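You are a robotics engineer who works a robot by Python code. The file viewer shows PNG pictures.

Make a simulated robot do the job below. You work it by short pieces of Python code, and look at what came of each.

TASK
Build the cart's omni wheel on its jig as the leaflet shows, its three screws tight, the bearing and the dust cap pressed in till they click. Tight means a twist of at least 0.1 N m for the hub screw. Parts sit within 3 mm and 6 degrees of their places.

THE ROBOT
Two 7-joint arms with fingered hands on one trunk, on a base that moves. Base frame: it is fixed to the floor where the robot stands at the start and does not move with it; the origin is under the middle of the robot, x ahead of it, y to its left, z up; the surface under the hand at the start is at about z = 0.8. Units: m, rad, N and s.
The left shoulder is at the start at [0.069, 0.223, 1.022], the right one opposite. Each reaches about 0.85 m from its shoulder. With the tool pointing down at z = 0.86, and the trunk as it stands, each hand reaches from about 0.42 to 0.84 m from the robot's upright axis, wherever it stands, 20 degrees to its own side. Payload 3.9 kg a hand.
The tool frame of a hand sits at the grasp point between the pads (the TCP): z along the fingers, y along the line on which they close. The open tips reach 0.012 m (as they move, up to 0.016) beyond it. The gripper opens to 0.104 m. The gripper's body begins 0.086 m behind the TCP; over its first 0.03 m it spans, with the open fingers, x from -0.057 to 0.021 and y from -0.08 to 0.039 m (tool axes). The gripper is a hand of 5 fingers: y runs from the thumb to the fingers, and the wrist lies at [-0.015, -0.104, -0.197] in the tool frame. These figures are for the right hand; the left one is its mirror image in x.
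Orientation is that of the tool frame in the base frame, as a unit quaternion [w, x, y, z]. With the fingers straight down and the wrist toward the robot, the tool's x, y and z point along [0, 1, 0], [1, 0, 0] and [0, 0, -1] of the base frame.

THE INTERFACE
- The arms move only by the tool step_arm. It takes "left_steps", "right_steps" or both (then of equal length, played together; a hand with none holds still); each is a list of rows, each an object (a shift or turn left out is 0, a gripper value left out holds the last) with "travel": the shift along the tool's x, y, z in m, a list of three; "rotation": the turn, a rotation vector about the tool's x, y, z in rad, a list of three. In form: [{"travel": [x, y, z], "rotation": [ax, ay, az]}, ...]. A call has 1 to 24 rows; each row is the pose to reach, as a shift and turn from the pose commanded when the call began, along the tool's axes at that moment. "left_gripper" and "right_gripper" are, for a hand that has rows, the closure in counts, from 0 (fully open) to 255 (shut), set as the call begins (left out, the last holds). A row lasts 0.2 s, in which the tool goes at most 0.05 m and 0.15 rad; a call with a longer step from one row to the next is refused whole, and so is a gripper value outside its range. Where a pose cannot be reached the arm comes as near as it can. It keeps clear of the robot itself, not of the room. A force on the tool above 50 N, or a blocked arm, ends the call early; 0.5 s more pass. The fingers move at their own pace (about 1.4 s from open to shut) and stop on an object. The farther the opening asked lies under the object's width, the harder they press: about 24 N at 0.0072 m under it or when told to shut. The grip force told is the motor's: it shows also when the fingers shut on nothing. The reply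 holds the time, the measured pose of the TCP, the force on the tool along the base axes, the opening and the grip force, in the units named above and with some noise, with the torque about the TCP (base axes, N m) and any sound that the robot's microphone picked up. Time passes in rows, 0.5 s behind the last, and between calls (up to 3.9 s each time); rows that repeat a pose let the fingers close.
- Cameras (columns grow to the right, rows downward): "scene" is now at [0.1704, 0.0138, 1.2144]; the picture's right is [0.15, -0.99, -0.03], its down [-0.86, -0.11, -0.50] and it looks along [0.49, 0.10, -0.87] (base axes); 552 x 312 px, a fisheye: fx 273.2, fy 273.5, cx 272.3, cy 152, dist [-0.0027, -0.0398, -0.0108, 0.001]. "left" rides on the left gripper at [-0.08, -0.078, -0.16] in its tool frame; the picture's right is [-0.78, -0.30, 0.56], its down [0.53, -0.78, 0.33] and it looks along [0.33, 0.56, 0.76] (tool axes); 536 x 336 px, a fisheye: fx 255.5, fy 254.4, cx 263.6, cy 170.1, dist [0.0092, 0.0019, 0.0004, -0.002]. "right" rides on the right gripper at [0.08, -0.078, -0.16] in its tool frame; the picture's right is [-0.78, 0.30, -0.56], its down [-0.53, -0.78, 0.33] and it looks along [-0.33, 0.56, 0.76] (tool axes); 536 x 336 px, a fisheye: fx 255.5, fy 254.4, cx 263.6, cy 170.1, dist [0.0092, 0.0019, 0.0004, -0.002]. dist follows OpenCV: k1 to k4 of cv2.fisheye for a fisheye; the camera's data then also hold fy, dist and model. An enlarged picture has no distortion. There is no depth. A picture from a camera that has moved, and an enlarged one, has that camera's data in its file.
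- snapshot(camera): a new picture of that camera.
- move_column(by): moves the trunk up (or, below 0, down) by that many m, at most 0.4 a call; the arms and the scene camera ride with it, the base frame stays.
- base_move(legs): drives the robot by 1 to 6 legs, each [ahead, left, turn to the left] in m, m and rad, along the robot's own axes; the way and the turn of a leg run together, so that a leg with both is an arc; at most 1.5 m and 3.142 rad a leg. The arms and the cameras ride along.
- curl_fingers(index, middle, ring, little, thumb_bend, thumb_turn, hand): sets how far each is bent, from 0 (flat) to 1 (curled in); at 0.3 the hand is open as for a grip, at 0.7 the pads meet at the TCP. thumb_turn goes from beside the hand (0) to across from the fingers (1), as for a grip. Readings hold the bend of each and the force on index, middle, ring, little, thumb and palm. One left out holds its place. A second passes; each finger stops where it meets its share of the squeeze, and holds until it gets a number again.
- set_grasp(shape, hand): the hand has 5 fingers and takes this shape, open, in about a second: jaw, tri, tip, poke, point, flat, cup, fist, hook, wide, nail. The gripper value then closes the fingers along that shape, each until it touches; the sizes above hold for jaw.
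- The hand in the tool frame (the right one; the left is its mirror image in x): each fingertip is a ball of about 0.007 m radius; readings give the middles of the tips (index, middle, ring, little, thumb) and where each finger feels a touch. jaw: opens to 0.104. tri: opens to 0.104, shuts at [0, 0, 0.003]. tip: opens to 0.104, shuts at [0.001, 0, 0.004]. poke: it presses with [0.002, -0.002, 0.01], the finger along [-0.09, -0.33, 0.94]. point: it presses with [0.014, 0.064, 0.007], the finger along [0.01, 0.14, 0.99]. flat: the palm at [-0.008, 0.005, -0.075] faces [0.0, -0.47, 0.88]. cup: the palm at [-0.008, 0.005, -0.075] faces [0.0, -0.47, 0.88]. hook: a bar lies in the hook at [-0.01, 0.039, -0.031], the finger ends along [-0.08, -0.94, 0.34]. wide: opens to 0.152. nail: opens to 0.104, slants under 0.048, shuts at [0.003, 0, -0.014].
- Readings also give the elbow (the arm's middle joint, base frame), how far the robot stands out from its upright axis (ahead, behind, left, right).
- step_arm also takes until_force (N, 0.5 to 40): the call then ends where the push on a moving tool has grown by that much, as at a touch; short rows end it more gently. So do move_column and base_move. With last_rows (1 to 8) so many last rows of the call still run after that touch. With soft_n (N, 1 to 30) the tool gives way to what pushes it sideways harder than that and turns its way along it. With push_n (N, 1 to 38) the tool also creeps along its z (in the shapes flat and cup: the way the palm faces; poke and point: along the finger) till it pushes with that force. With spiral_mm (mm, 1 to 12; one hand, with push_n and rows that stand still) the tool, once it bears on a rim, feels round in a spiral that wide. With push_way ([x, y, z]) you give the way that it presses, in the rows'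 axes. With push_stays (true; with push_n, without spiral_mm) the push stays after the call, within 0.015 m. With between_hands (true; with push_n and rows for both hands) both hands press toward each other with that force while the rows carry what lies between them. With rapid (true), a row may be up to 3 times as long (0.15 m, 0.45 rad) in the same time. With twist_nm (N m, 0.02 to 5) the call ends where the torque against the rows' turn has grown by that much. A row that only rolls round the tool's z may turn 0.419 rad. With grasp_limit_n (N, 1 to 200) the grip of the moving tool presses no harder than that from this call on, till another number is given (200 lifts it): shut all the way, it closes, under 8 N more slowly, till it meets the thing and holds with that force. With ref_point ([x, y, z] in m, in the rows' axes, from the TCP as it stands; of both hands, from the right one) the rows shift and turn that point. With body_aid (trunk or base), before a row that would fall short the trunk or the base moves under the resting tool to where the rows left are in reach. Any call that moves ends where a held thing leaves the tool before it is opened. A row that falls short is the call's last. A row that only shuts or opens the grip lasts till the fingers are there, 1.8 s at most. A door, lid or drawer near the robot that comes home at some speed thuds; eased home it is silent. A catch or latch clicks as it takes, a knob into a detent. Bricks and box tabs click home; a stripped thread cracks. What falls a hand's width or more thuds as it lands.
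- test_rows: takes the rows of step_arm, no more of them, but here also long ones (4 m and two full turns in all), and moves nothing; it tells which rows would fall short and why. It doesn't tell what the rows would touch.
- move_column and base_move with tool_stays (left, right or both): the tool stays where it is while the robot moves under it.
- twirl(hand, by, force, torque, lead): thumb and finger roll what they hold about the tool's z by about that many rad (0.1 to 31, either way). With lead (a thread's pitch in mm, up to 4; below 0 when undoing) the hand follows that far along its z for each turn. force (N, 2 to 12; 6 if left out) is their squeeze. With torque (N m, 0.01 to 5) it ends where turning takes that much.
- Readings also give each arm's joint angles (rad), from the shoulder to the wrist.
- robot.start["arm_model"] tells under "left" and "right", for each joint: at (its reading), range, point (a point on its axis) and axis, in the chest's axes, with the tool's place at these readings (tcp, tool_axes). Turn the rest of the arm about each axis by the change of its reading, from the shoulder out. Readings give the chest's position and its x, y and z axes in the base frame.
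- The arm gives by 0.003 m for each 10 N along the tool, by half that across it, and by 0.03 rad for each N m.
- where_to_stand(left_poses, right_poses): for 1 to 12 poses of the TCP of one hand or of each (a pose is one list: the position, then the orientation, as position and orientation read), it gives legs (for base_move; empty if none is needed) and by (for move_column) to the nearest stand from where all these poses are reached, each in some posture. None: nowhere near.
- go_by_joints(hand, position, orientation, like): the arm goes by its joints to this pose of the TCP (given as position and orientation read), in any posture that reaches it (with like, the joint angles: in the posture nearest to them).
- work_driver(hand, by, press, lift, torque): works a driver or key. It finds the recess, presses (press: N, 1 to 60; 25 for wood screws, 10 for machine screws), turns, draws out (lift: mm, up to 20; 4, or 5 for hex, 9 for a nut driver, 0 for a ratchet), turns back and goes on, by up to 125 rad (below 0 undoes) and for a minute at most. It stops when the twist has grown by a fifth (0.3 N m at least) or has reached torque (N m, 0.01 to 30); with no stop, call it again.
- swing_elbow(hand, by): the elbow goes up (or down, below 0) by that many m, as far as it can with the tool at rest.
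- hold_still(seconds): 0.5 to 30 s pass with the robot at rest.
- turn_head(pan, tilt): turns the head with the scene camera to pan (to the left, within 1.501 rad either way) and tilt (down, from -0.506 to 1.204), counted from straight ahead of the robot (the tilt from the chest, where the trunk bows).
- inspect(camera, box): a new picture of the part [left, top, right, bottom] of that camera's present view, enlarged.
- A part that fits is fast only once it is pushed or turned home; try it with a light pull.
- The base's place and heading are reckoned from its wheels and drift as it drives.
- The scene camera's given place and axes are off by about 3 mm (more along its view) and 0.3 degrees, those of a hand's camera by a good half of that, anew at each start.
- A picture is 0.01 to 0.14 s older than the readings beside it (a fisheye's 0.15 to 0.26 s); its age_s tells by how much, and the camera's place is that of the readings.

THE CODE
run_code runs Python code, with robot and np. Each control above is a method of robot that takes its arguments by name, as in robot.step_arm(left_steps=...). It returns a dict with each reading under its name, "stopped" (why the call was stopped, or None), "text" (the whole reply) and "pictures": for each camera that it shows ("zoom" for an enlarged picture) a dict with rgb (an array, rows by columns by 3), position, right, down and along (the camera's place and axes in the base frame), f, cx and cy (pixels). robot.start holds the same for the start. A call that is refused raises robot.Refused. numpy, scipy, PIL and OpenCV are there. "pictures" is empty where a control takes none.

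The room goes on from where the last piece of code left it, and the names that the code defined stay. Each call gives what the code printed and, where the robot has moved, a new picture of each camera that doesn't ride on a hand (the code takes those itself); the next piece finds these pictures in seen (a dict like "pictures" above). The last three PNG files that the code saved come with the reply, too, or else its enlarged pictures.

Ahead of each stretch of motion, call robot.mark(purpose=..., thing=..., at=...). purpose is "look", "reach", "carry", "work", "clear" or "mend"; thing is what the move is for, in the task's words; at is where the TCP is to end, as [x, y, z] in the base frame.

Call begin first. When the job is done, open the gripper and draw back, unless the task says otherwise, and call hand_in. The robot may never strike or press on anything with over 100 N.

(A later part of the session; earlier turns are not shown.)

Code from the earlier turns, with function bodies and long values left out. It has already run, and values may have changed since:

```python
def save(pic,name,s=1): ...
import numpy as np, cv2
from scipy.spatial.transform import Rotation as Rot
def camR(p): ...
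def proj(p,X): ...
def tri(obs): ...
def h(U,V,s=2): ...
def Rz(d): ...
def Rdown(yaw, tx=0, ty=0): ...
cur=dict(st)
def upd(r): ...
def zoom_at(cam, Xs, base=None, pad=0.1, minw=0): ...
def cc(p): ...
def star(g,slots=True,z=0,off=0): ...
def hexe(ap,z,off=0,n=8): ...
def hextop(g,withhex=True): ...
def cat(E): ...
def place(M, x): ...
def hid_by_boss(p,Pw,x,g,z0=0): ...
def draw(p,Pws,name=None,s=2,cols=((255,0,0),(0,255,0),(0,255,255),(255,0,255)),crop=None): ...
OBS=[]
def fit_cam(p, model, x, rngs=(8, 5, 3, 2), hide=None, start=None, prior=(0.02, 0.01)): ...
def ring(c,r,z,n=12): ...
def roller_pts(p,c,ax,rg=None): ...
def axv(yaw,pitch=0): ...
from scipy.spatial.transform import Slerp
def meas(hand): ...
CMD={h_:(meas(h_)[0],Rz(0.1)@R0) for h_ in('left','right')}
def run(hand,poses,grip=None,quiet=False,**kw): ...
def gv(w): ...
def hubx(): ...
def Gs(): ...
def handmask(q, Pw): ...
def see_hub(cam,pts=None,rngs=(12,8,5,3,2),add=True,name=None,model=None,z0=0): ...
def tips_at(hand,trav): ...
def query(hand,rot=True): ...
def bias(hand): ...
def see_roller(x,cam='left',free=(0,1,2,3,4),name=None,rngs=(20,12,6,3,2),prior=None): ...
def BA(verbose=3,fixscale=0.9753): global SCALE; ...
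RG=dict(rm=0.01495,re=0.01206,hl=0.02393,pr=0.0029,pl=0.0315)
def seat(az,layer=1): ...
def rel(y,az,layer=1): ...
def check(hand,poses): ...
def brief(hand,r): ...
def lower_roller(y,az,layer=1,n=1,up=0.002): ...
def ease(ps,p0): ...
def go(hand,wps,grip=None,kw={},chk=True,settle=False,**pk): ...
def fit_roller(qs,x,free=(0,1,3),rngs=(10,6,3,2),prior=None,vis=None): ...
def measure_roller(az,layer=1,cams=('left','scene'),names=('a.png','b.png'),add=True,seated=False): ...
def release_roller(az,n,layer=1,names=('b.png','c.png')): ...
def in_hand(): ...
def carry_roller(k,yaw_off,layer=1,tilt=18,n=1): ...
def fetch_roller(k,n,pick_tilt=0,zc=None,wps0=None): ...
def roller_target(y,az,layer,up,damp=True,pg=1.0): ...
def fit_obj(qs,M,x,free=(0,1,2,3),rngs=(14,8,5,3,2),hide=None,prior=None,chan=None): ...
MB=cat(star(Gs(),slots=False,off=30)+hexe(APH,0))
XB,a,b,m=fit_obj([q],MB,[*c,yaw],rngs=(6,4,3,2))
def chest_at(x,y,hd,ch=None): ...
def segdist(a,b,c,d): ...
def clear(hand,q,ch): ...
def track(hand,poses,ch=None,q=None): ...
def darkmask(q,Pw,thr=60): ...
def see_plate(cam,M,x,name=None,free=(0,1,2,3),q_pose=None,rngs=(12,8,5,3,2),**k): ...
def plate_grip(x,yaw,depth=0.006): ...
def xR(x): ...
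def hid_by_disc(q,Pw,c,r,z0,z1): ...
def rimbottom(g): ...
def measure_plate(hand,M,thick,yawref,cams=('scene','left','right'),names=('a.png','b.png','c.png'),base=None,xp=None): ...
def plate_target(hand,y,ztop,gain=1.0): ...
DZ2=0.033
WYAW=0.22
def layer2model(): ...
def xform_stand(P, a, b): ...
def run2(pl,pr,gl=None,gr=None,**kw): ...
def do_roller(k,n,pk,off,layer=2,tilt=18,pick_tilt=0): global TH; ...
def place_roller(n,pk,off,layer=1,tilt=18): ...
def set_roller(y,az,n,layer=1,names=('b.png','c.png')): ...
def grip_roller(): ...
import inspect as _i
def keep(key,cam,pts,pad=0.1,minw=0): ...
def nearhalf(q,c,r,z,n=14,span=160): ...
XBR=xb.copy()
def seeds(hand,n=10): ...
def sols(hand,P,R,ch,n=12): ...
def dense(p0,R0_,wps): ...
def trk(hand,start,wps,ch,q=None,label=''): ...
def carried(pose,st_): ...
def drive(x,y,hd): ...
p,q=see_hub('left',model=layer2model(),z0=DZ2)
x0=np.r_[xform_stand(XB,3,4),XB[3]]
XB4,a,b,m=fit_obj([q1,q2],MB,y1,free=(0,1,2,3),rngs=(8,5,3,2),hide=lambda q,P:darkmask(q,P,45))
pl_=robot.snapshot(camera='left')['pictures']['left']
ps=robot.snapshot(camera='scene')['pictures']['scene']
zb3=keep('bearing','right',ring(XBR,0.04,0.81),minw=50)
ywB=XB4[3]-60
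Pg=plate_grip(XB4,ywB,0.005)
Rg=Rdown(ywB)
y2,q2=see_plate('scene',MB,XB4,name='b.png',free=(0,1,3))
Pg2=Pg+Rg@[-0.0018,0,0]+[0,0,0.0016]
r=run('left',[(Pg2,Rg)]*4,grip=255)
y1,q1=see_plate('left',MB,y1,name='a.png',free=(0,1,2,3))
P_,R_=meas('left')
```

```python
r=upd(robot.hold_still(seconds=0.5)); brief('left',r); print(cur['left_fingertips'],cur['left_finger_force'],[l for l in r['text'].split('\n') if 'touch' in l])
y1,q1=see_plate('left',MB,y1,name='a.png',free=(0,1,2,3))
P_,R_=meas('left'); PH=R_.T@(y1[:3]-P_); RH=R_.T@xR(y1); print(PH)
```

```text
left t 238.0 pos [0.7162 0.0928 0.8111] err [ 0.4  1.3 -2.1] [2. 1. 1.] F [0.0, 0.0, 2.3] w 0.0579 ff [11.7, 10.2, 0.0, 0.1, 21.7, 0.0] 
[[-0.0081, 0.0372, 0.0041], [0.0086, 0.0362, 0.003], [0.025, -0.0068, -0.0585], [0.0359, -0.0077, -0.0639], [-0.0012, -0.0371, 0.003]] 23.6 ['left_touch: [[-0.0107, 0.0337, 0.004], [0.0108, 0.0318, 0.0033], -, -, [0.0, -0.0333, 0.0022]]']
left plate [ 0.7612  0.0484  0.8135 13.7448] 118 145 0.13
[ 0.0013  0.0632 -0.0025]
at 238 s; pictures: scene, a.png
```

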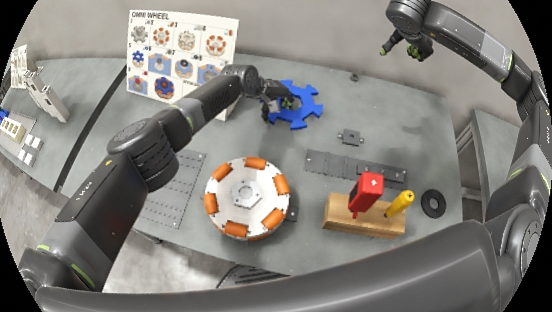

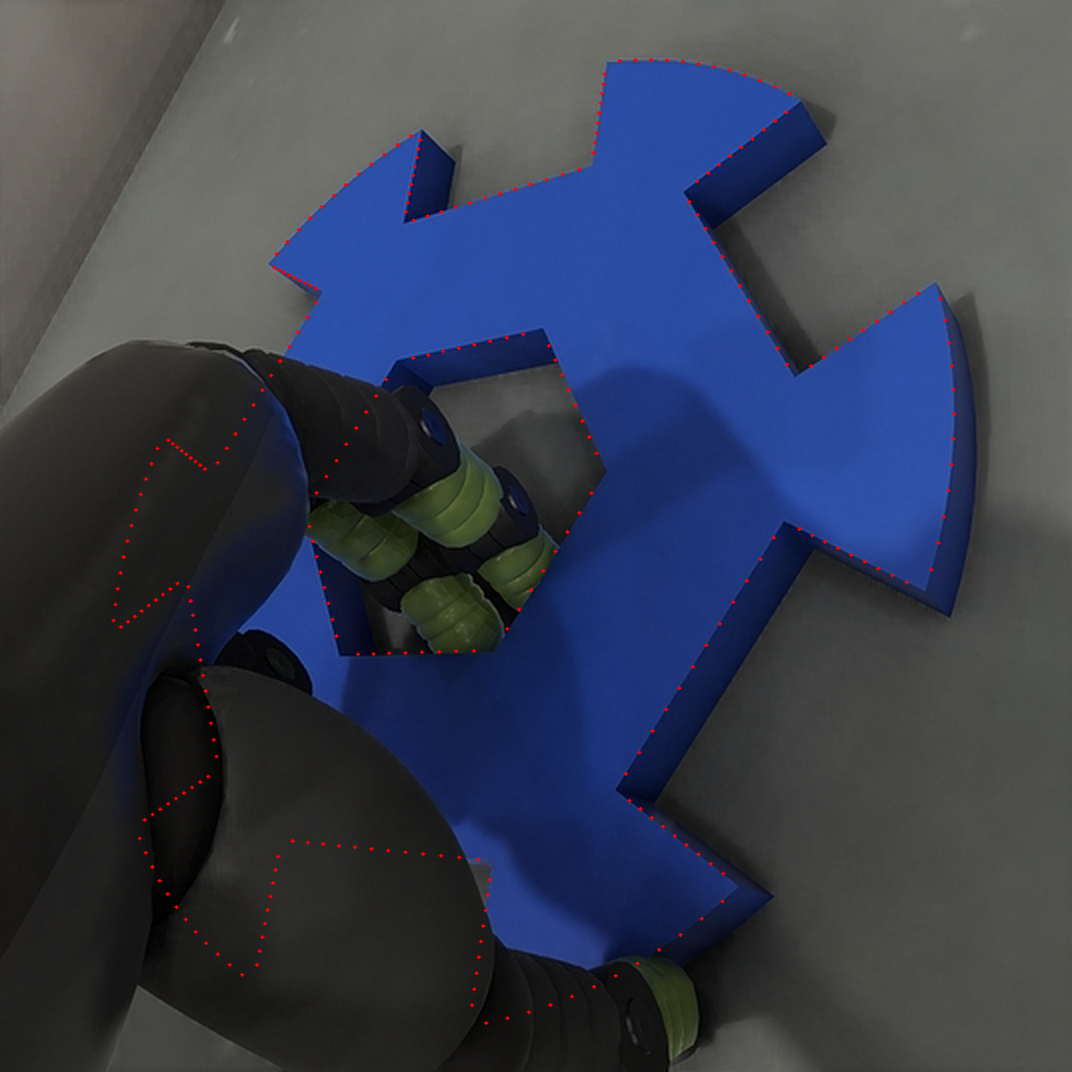

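```python
x=hubx(); dlt=x[3]-60-y1[3]; Rt=Rz(dlt)@Rg; c=np.r_[x[:2],x[2]+0.046+0.013+0.013]; Pt=c-Rt@PH; print(dlt,Pt)
p0=CMD['left'][0]; sl=Slerp([0,1],Rot.from_matrix([Rg,Rt])); d=Pt-p0
wps=[(p0+[0,0,0.035],Rg,0.015),([*(p0+0.2*d)[:2],Pt[2]+0.015],sl(0.15).as_matrix(),0.035),(Pt+[0,0,0.015],Rt,0.014),(Pt,Rt)]
robot.mark(purpose='carry',thing='blue plate',at=(Pt-[0,0,0.013]).tolist())
r=go('left',wps,start_slow=0.005,end_slow=0.005,acc=0.007,vmax=0.032,wmax=0.1,settle=True)
y=measure_plate('left',MB,0.013,x[3],cams=('scene','left'),base=layer2model())
```

```text
-54.29870612029417 [0.4416 0.2106 0.9039]
left t 242.0 pos [0.441  0.2099 0.9038] err [-0.6 -0.7 -0.1] [ 2. -0.  2.] F [0.8, -0.5, -2.9] w 0.0543 ff [13.7, 13.1, 0.1, 0.0, 23.4, 0.0] 
scene hub 13 13 0.05 [0.2 0.5 0.1] plate 135 169 0.11 off mm [-1.68 -2.68 70.06] yaw -1.4 tilt deg [ 0.76 -0.24]
left hub 18 19 0.09 [-0.4  1.8 -1.1] plate 112 130 0.16 off mm [-1.71 -2.33 70.8 ] yaw -1.39 tilt deg [ 0.75 -0.38]
Traceback (most recent call last):
  File "code94", line 6, in <module>
    y=measure_plate('left',MB,0.013,x[3],cams=('scene','left'),base=layer2model())
  File "code62", line 23, in measure_plate
    y,a2,b2,m2=fit_obj(good,M,max(res,key=lambda t:t[1])[0],free=range(6),rngs=(5,3,2),hide=lambda q,P:darkmask(q,P,45)|handmask(q,P))
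               ~~~~~~~^^^^^^^^^^^^^^^^^^^^^^^^^^^^^^^^^^^^^^^^^^^^^^^^^^^^^^^^^^^^^^^^^^^^^^^^^^^^^^^^^^^^^^^^^^^^^^^^^^^^^^^^^^^^^^^^
  File "code43", line 15, in fit_obj
    s=least_squares(f,x[free],loss='cauchy',f_scale=max(0.3,rng/5),x_scale=np.array([1e-3]*3+[1,0.01,0.01])[free]); x[free]=s.x
  File "code43", line 14, in f
    return np.concatenate(out)
           ~~~~~~~~~~~~~~^^^^^
ValueError: need at least one array to concatenate
at 242 s; pictures: scene, 881_zoom.png, 883_zoom.png
```

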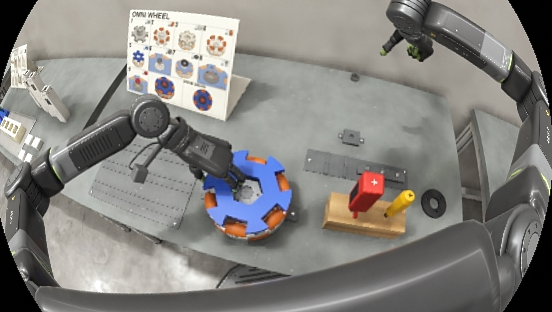

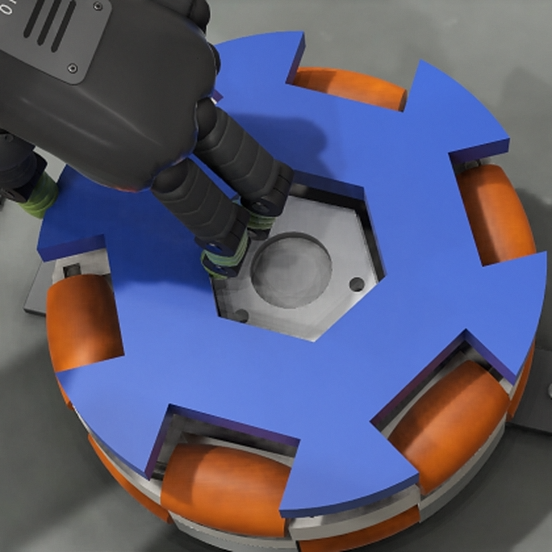

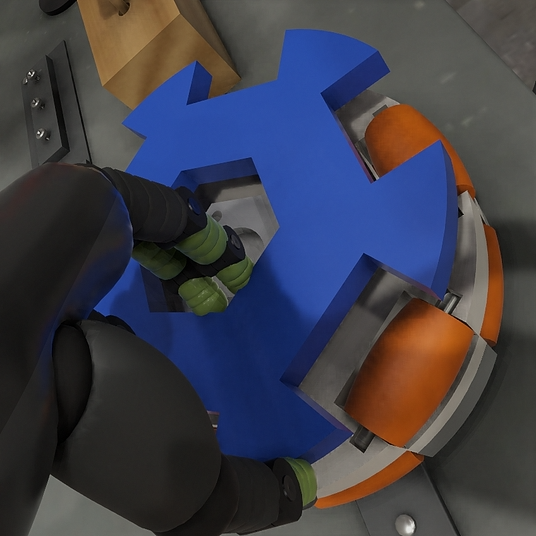

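```python
def bluemask(q,Pw):
    uv=np.round(proj(q,Pw)).astype(int); H,W=q['rgb'].shape[:2]
    if '_b' not in q:
        im=q['rgb'].astype(int); m=((im[...,2]-im[...,0])>22)
        q['_b']=cv2.dilate(m.astype(np.uint8),np.ones((9,9),np.uint8))>0
    return q['_b'][np.clip(uv[:,1],0,H-1),np.clip(uv[:,0],0,W-1)]
def base2(): return cat(star(Gs(),z=DZ2,off=30+WYAW)+hextop(Gs(),False)+hexe(0.0312,Gs()['H']))
def measure_blue(hand,xp,cams=('scene','left'),names=('a.png','b.png','c.png')):
    x=hubx(); g=Gs(); Mh=base2(); qs=[]; res=[]
    for cam in cams:
        p=zoom_at(cam,np.vstack([ring(x,0.1,x[2]+0.03),ring(xp,0.1,xp[2])]),pad=0.03)
        hide=lambda q,P:hid_by_boss(q,P,x,g,DZ2)|handmask(q,P)|bluemask(q,P)|darkmask(q,P,30)
        q,cov,a,b,m=fit_cam(p,Mh,x,rngs=(8,5,3,2),hide=hide,prior=(0.0015,0.0015)); q0=cc(p)
        hc=q0['position']+camR(q0).T@camR(q)@(x[:3]-q['position'])
        y,a2,b2,m2=fit_obj([q],MB,xp,free=range(6),rngs=(12,8,5,3,2),hide=lambda q,P:darkmask(q,P,45)|handmask(q,P))
        print(cam,'hub',a,b,round(m,2),np.round((hc-x[:3])*1000,1),'plate',a2,b2,m2,'off mm',np.round((y[:3]-x[:3])*1000,2),'yaw',round((y[3]-x[3]+30)%60-30,2),'tilt deg',np.round(np.degrees(y[4:]),2))
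        qs.append(q); res.append((y,a,hide))
    y,a2,b2,m2=fit_obj(qs,MB,res[0][0],free=range(6),rngs=(5,3,2),hide=lambda q,P:darkmask(q,P,45)|handmask(q,P))
    print('ALL',a2,b2,m2,'off mm',np.round((y[:3]-x[:3])*1000,2),'yaw',round((y[3]-x[3]+30)%60-30,2),'tilt deg',np.round(np.degrees(y[4:]),2))
    for q,nm,rs in zip(qs,names,res):
        Ph=place(Mh,x)[0]; draw(q,[Ph[~rs[2](q,Ph)],place(MB,y)[0]],nm,cols=((255,0,0),(255,255,0)))
    return y
x=hubx(); y=measure_blue('left',np.r_[x[:3]+[-0.0017,-0.0025,0.0705],x[3]-1.4,0.013,-0.005])
P_,R_=meas('left'); print(R_.T@(y[:3]-P_))
```

```text
scene hub 108 125 0.15 [ 0.3  0.5 -0.4] plate 136 168 0.1 off mm [-1.87 -2.59 70.29] yaw -1.37 tilt deg [ 0.74 -0.45]
left hub 64 68 0.13 [-0.6  1.9 -0.3] plate 107 128 0.15 off mm [-1.6  -2.5  69.98] yaw -1.44 tilt deg [ 0.8  -0.34]
ALL 244 296 0.26 off mm [-1.68 -2.58 69.96] yaw -1.4 tilt deg [ 0.75 -0.49]
[ 0.0004  0.0652 -0.0007]
at 242 s; pictures: a.png, b.png
```

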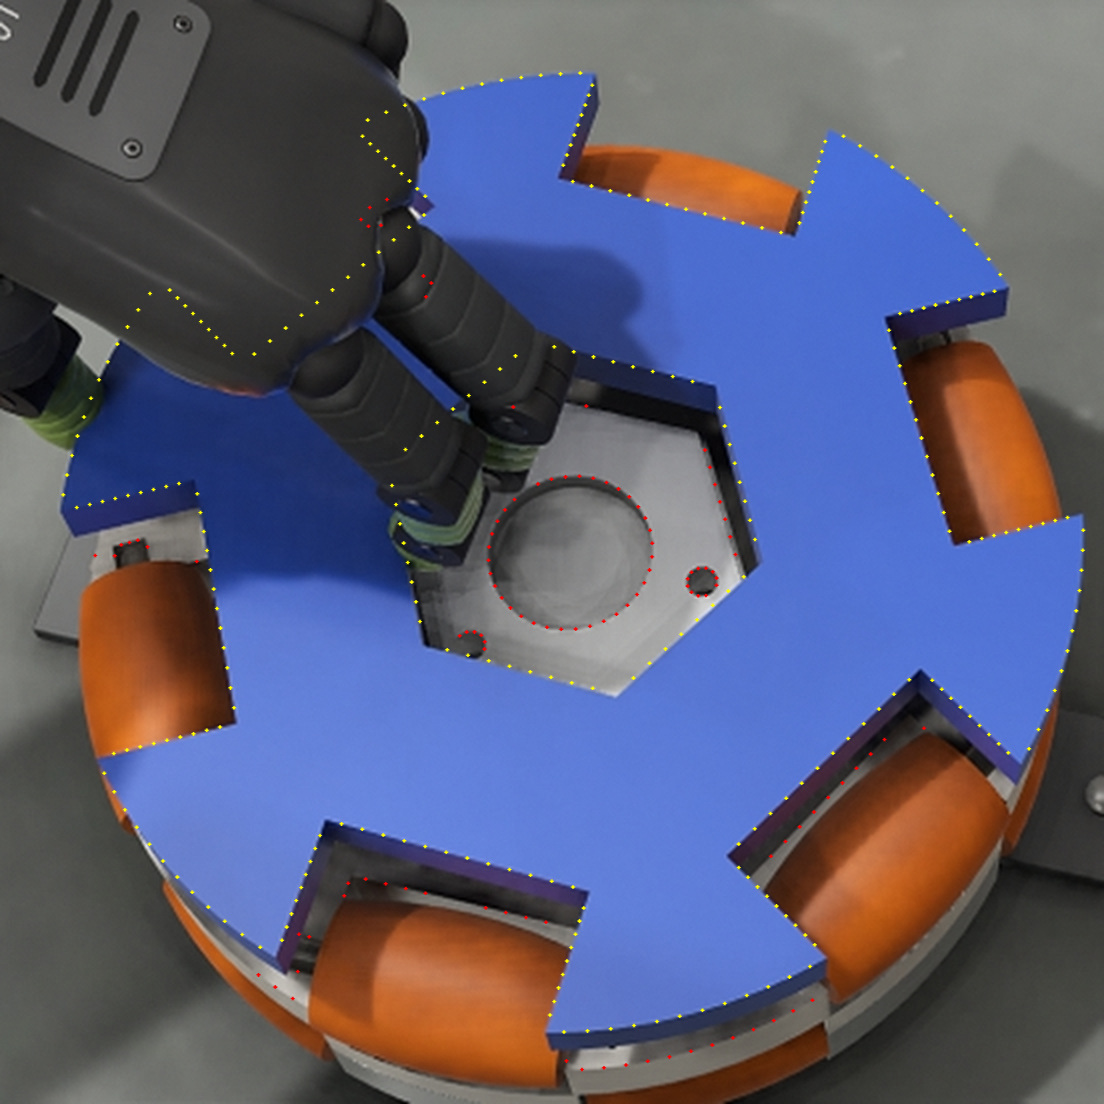

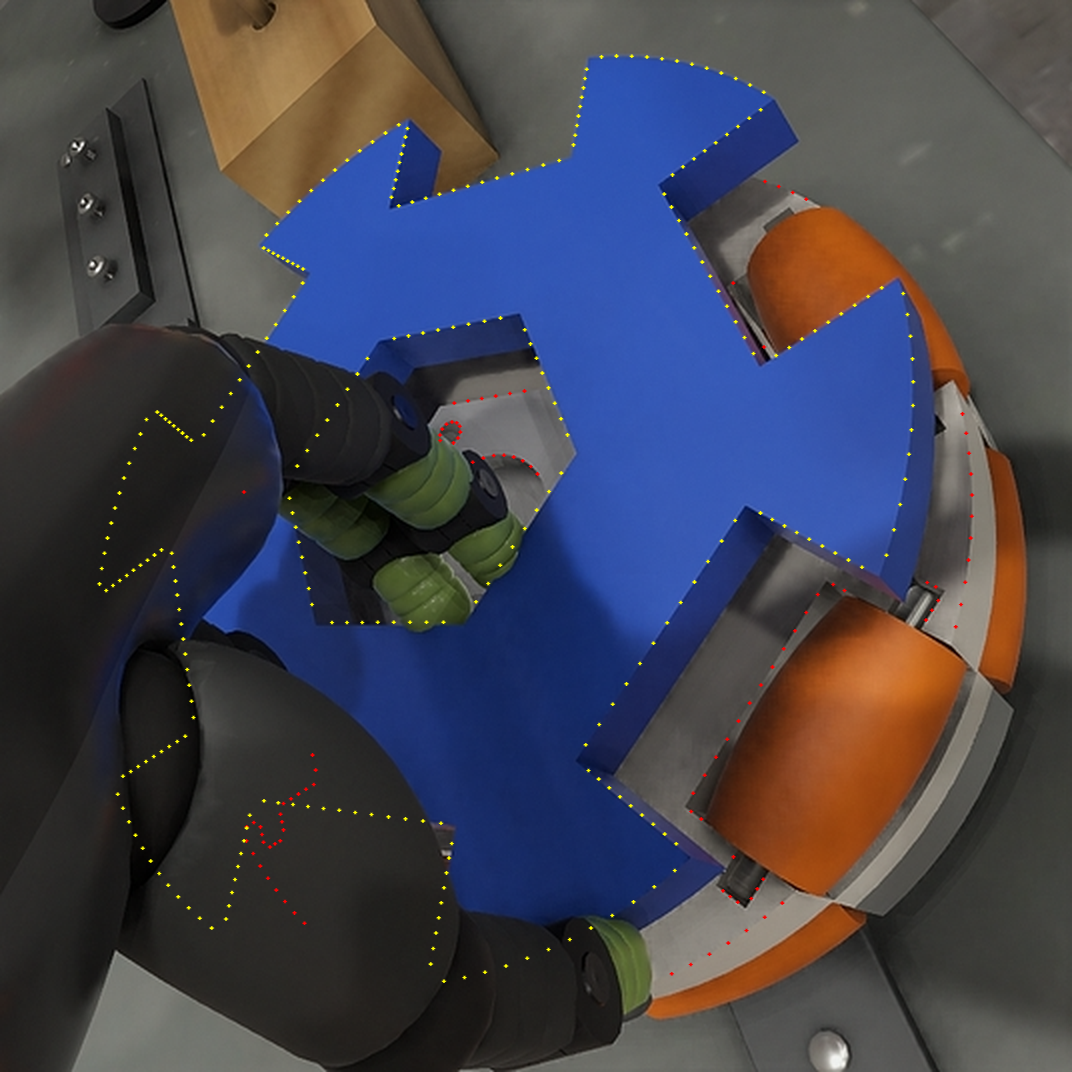

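```python
PH=R_.T@(y[:3]-P_); RH=R_.T@xR(y)
y_=y.copy(); y_[4:]-=np.radians([1.18,-0.21])
P1,R1=plate_target('left',y_,0.062,gain=0.85)
r=go('left',[(P1,R1)],settle=True,chk=False,start_slow=0.005,end_slow=0.005)
y=measure_blue('left',np.r_[x[:2],x[2]+0.062,x[3],0.02,-0.004])
```

```text
left t 243.1 pos [0.4421 0.2142 0.8961] err [ 0.7  1.1 -0.2] [-1.  2. -6.] F [0.8, 0.3, -2.0] w 0.0543 ff [13.6, 12.8, 0.0, 0.1, 23.0, 0.1] 
scene hub 108 121 0.13 [ 0.7  0.6 -0.6] plate 149 183 0.12 off mm [ 0.52  0.69 62.8 ] yaw -0.29 tilt deg [0.83 0.36]
left hub 63 70 0.09 [-0.8  1.2 -1.5] plate 109 128 0.14 off mm [ 0.64  0.84 62.43] yaw -0.34 tilt deg [1.02 0.25]
ALL 253 310 0.16 off mm [ 0.68  0.75 62.36] yaw -0.31 tilt deg [0.93 0.22]
at 243 s; pictures: scene, a.png, b.png
```

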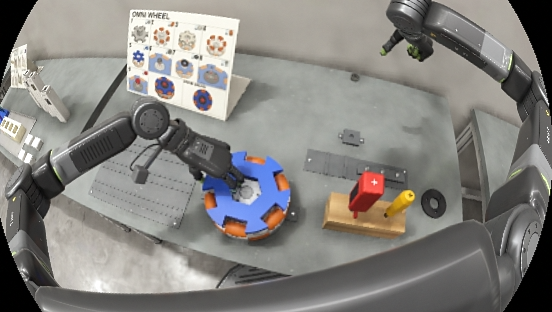

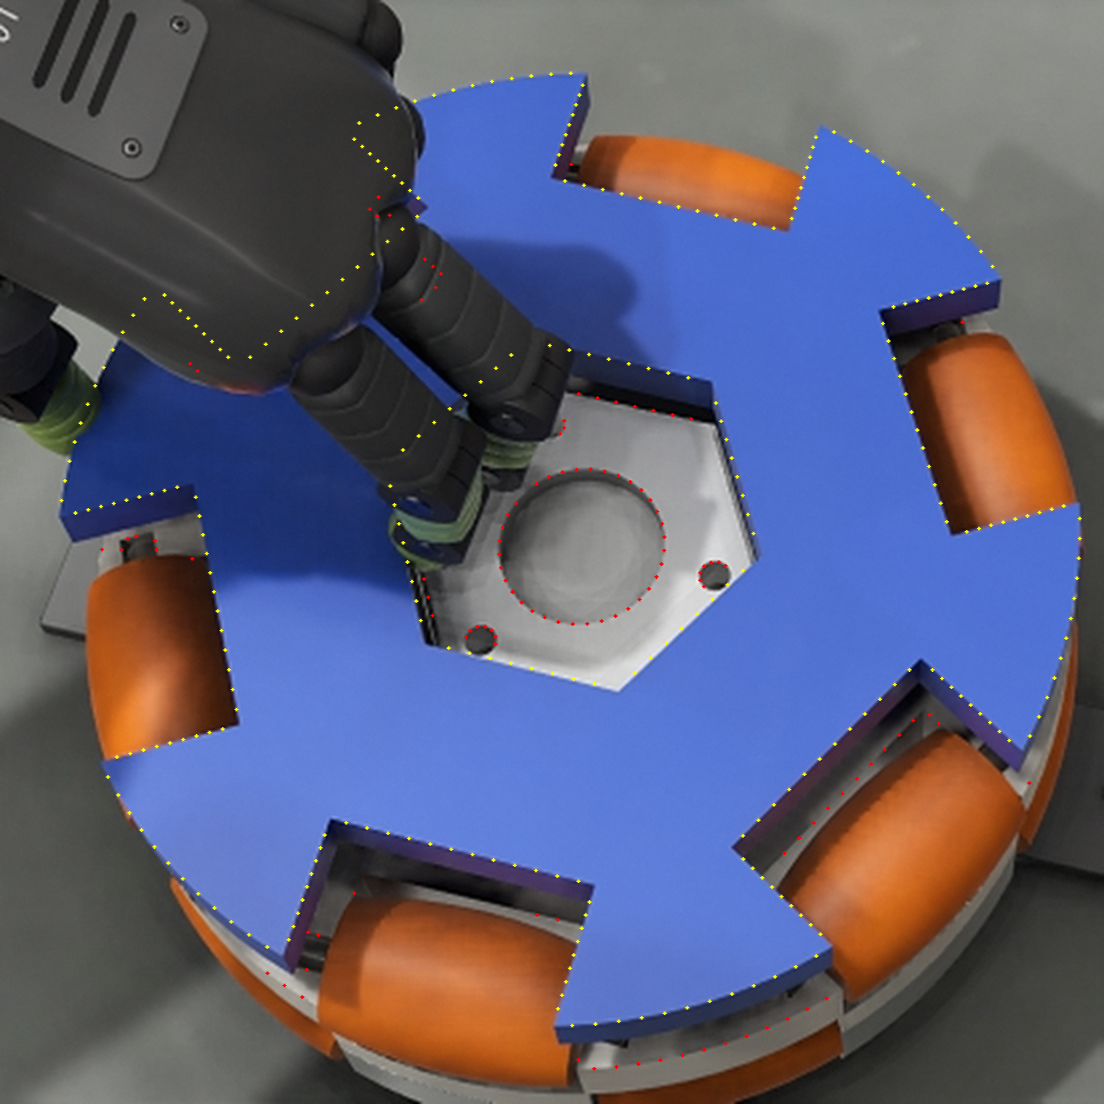

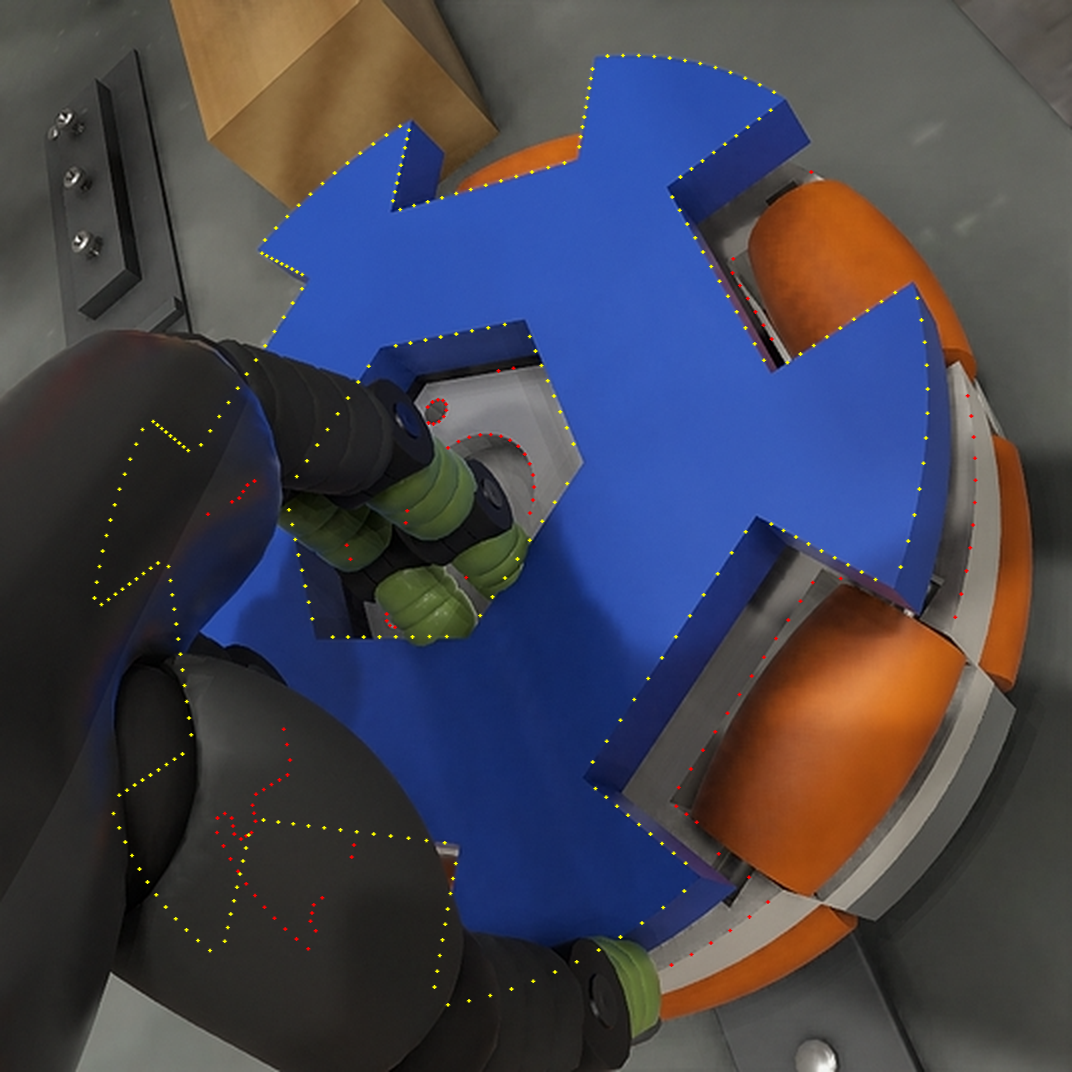

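```python
p0,Ra=CMD['left']; dR=Rz(0.2); Rn=dR@Ra; pe=p0+Ra@PH-Rn@PH+[-0.0004,-0.0005,0]
r=run('left',[(pe+[0,0,-h_],Rn) for h_ in(0.0015,0.003,0.0042,0.0052)],until_force=3)
if r['stopped']: CMD['left']=query('left')
print([l for l in r['text'].split('\n') if 'touch' in l])
y=measure_blue('left',np.r_[x[:2],x[2]+0.0585,x[3],0.016,0.002])
```

```text
left t 244.8 pos [0.4413 0.2122 0.8926] err [0. 0. 0.] [3. 4. 0.] F [0.1, -0.9, -2.5] w 0.0543 ff [13.8, 13.0, 0.0, 0.0, 23.1, 0.1] STOP:stopped in row 4 (left hand): the force on the tool changed by as much as was asked; the commanded pose now lies on the row's line, as far along as th
['left_touch: [[-0.0099, 0.033, 0.0038], [0.011, 0.0329, 0.0037], -, -, [0.0001, -0.0325, 0.0023]]']
scene hub 91 113 0.17 [0.1 0.1 0. ] plate 154 184 0.12 off mm [ 0.56  0.74 58.74] yaw 1.12 tilt deg [1.08 0.46]
left hub 63 73 0.11 [-0.  -0.1  0.6] plate 108 127 0.16 off mm [ 0.76  0.97 58.23] yaw 1.14 tilt deg [1.33 0.33]
ALL 262 310 0.18 off mm [ 0.77  0.82 58.15] yaw 1.12 tilt deg [1.19 0.29]
at 245 s; pictures: scene, a.png, b.png
```

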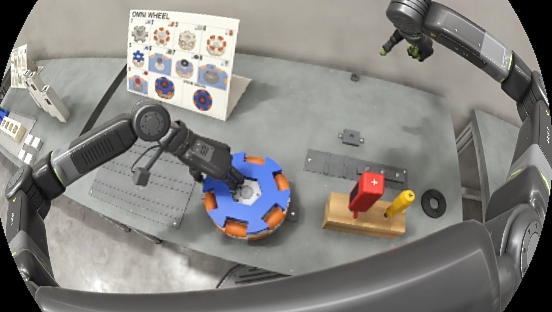

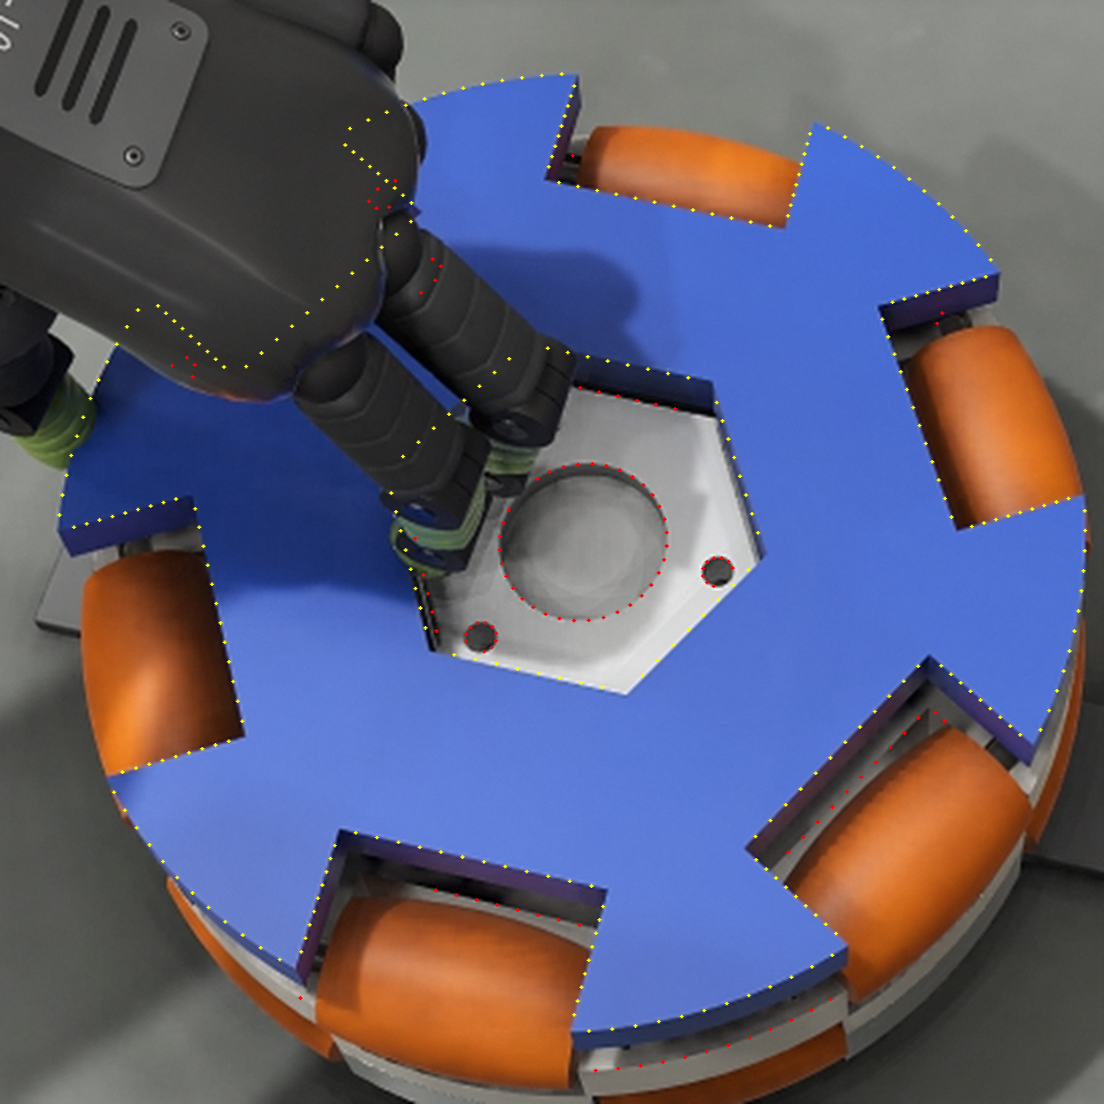

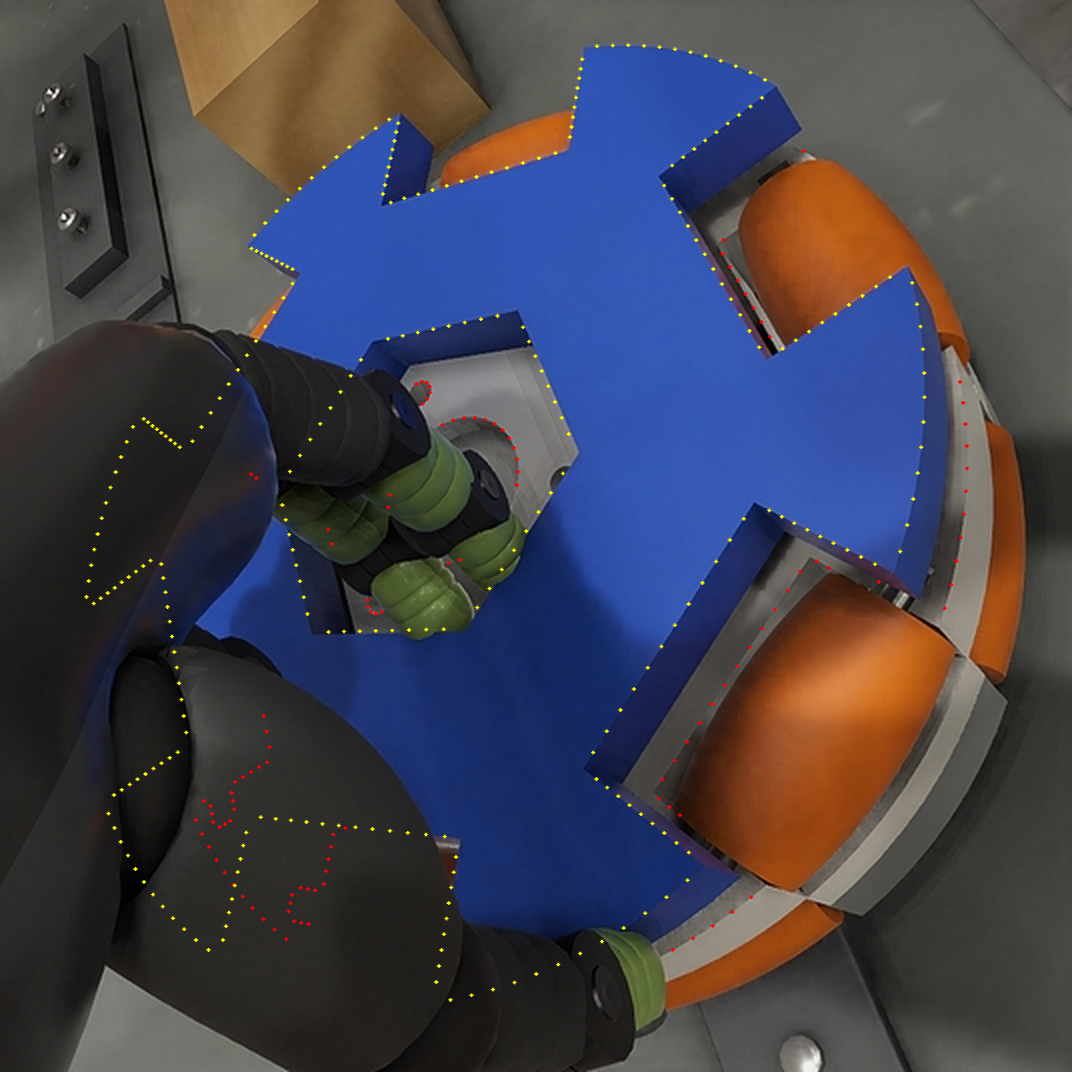

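```python
po=OBS[-2]['p']; x=hubx(); g=Gs()
q,cov,a,b,m=fit_cam(po,layer2model(),x,hide=lambda q,P:hid_by_boss(q,P,x,g,DZ2)|handmask(q,P))
pts=[]
for k in(-150,-90,-30,30,90,150):
    az_=x[3]+k+WYAW; c=seat(az_,2)
    vis=lambda q,P,y:P[:,2]>c[2]+0.0055
    t=fit_roller([q],np.r_[c,az_+90,0],free=(0,1),rngs=(5,3,2),prior=[0.001,0.001,0.002,3,3],vis=vis)
    print(k,np.round(rel(t[0],az_,2),2),t[1:]); rp=roller_pts(q,t[0][:3],axv(*t[0][3:])); pts.append(rp[0][(rp[2]>=0)&vis(q,rp[0],0)])
draw(q,[np.vstack(pts)],'a.png',cols=((0,0,255),))
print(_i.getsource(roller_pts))
print('blue pocket half width',abs(MB[0][24]@axv(120))*1000)
```

```text
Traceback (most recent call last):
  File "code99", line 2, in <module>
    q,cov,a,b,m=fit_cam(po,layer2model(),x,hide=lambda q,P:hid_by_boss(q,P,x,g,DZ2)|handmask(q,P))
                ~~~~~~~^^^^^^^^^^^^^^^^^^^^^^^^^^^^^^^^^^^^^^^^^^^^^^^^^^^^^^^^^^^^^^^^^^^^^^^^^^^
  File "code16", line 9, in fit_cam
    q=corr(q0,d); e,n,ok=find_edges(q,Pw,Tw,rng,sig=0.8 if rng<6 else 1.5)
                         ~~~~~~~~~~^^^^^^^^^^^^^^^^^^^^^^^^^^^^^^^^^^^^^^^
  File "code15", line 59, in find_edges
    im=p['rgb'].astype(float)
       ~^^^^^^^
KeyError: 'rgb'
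at 245 s; pictures: none, as the robot has not moved
```

```python
import glob
print(len(glob.glob('*.png')),sorted(glob.glob('*.png'))[-8:])
print('blue pocket half width',abs(MB[0][24]@axv(120))*1000)
p=zoom_at('scene',np.vstack([ring(x,0.1,x[2]+0.03),ring(x,0.1,x[2]+0.058)]),pad=0.03)
hide=lambda q,P:hid_by_boss(q,P,x,g,DZ2)|handmask(q,P)|bluemask(q,P)|darkmask(q,P,30)
q,cov,a,b,m=fit_cam(p,base2(),x,hide=hide,prior=(0.0015,0.0015))
pts=[]
for k in(-150,-90,-30,30,90,150):
    az_=x[3]+k+WYAW; c=seat(az_,2)
    vis=lambda q,P,y:(P[:,2]>c[2]+0.0055)&~bluemask(q,P)
    t=fit_roller([q],np.r_[c,az_+90,0],free=(0,1),rngs=(5,3,2),prior=[0.001,0.001,0.002,3,3],vis=vis)
    print(k,np.round(rel(t[0],az_,2),2),t[1:]); rp=roller_pts(q,t[0][:3],axv(*t[0][3:])); pts.append(rp[0][(rp[2]>=0)&vis(q,rp[0],0)])
draw(q,[np.vstack(pts)],'a.png',cols=((0,255,0),))
```

```text
3 ['a.png', 'b.png', 'c.png']
blue pocket half width 24.937288932837134
-150 [-0.32  0.04  0.  ] (17, 19, 0.06)
-90 [-0.2   0.35  0.  ] (17, 17, 0.09)
-30 [-0.09  1.    0.  ] (29, 29, 0.03)
30 [0. 0. 0.] (5, 5, 0.0)
90 [-0.16 -0.39  0.  ] (17, 17, 0.05)
150 [-0.34 -0.46  0.  ] (19, 19, 0.04)
at 245 s; pictures: a.png
```

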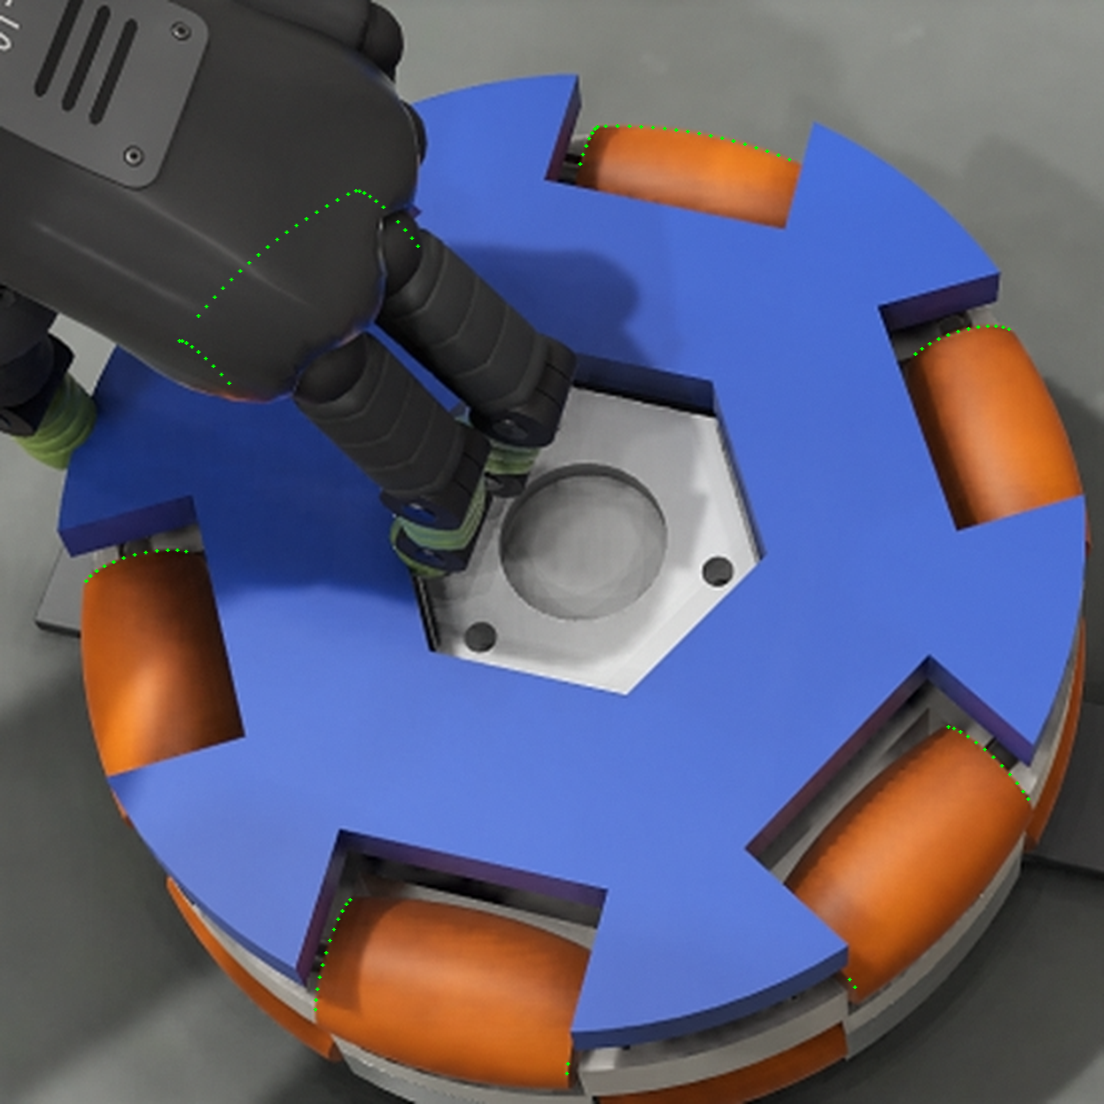

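```python
print(RG)
p0,Ra=CMD['left']; Rn=Rz(-0.6)@Ra; pe=p0+Ra@PH-Rn@PH+[-0.0005,-0.0004,-0.0006]
sl=Slerp([0,1],Rot.from_matrix([Ra,Rn]))
r=run('left',[(p0+t*(pe-p0),sl(t).as_matrix()) for t in(0.4,0.8,1)])
print([l for l in r['text'].split('\n') if 'touch' in l])
y=measure_blue('left',np.r_[x[:2],x[2]+0.058,x[3]+0.5,0.02,0.004])
```

```text
{'rm': 0.01495, 're': 0.01206, 'hl': 0.02393, 'pr': 0.0029, 'pl': 0.0315}
left t 245.5 pos [0.441  0.2122 0.8931] err [0.4 0.2 0.7] [-3.  2. -1.] F [-1.1, 0.7, -1.3] w 0.0543 ff [13.6, 14.3, 0.0, 0.1, 23.1, 0.0] 
['left_touch: [[-0.0092, 0.0327, 0.0046], [0.0113, 0.0324, 0.0042], -, -, [0.0002, -0.0332, 0.0029]]']
scene hub 99 106 0.13 [ 0.2  0.2 -0.1] plate 149 185 0.11 off mm [ 0.71  0.06 58.61] yaw 1.03 tilt deg [1.08 0.39]
left hub 64 73 0.14 [-0.5  0.5  0. ] plate 109 124 0.16 off mm [ 0.92  0.17 58.04] yaw 0.97 tilt deg [1.11 0.17]
ALL 254 308 0.18 off mm [ 0.93  0.14 58.03] yaw 0.99 tilt deg [1.09 0.16]
at 246 s; pictures: scene, a.png, b.png
```

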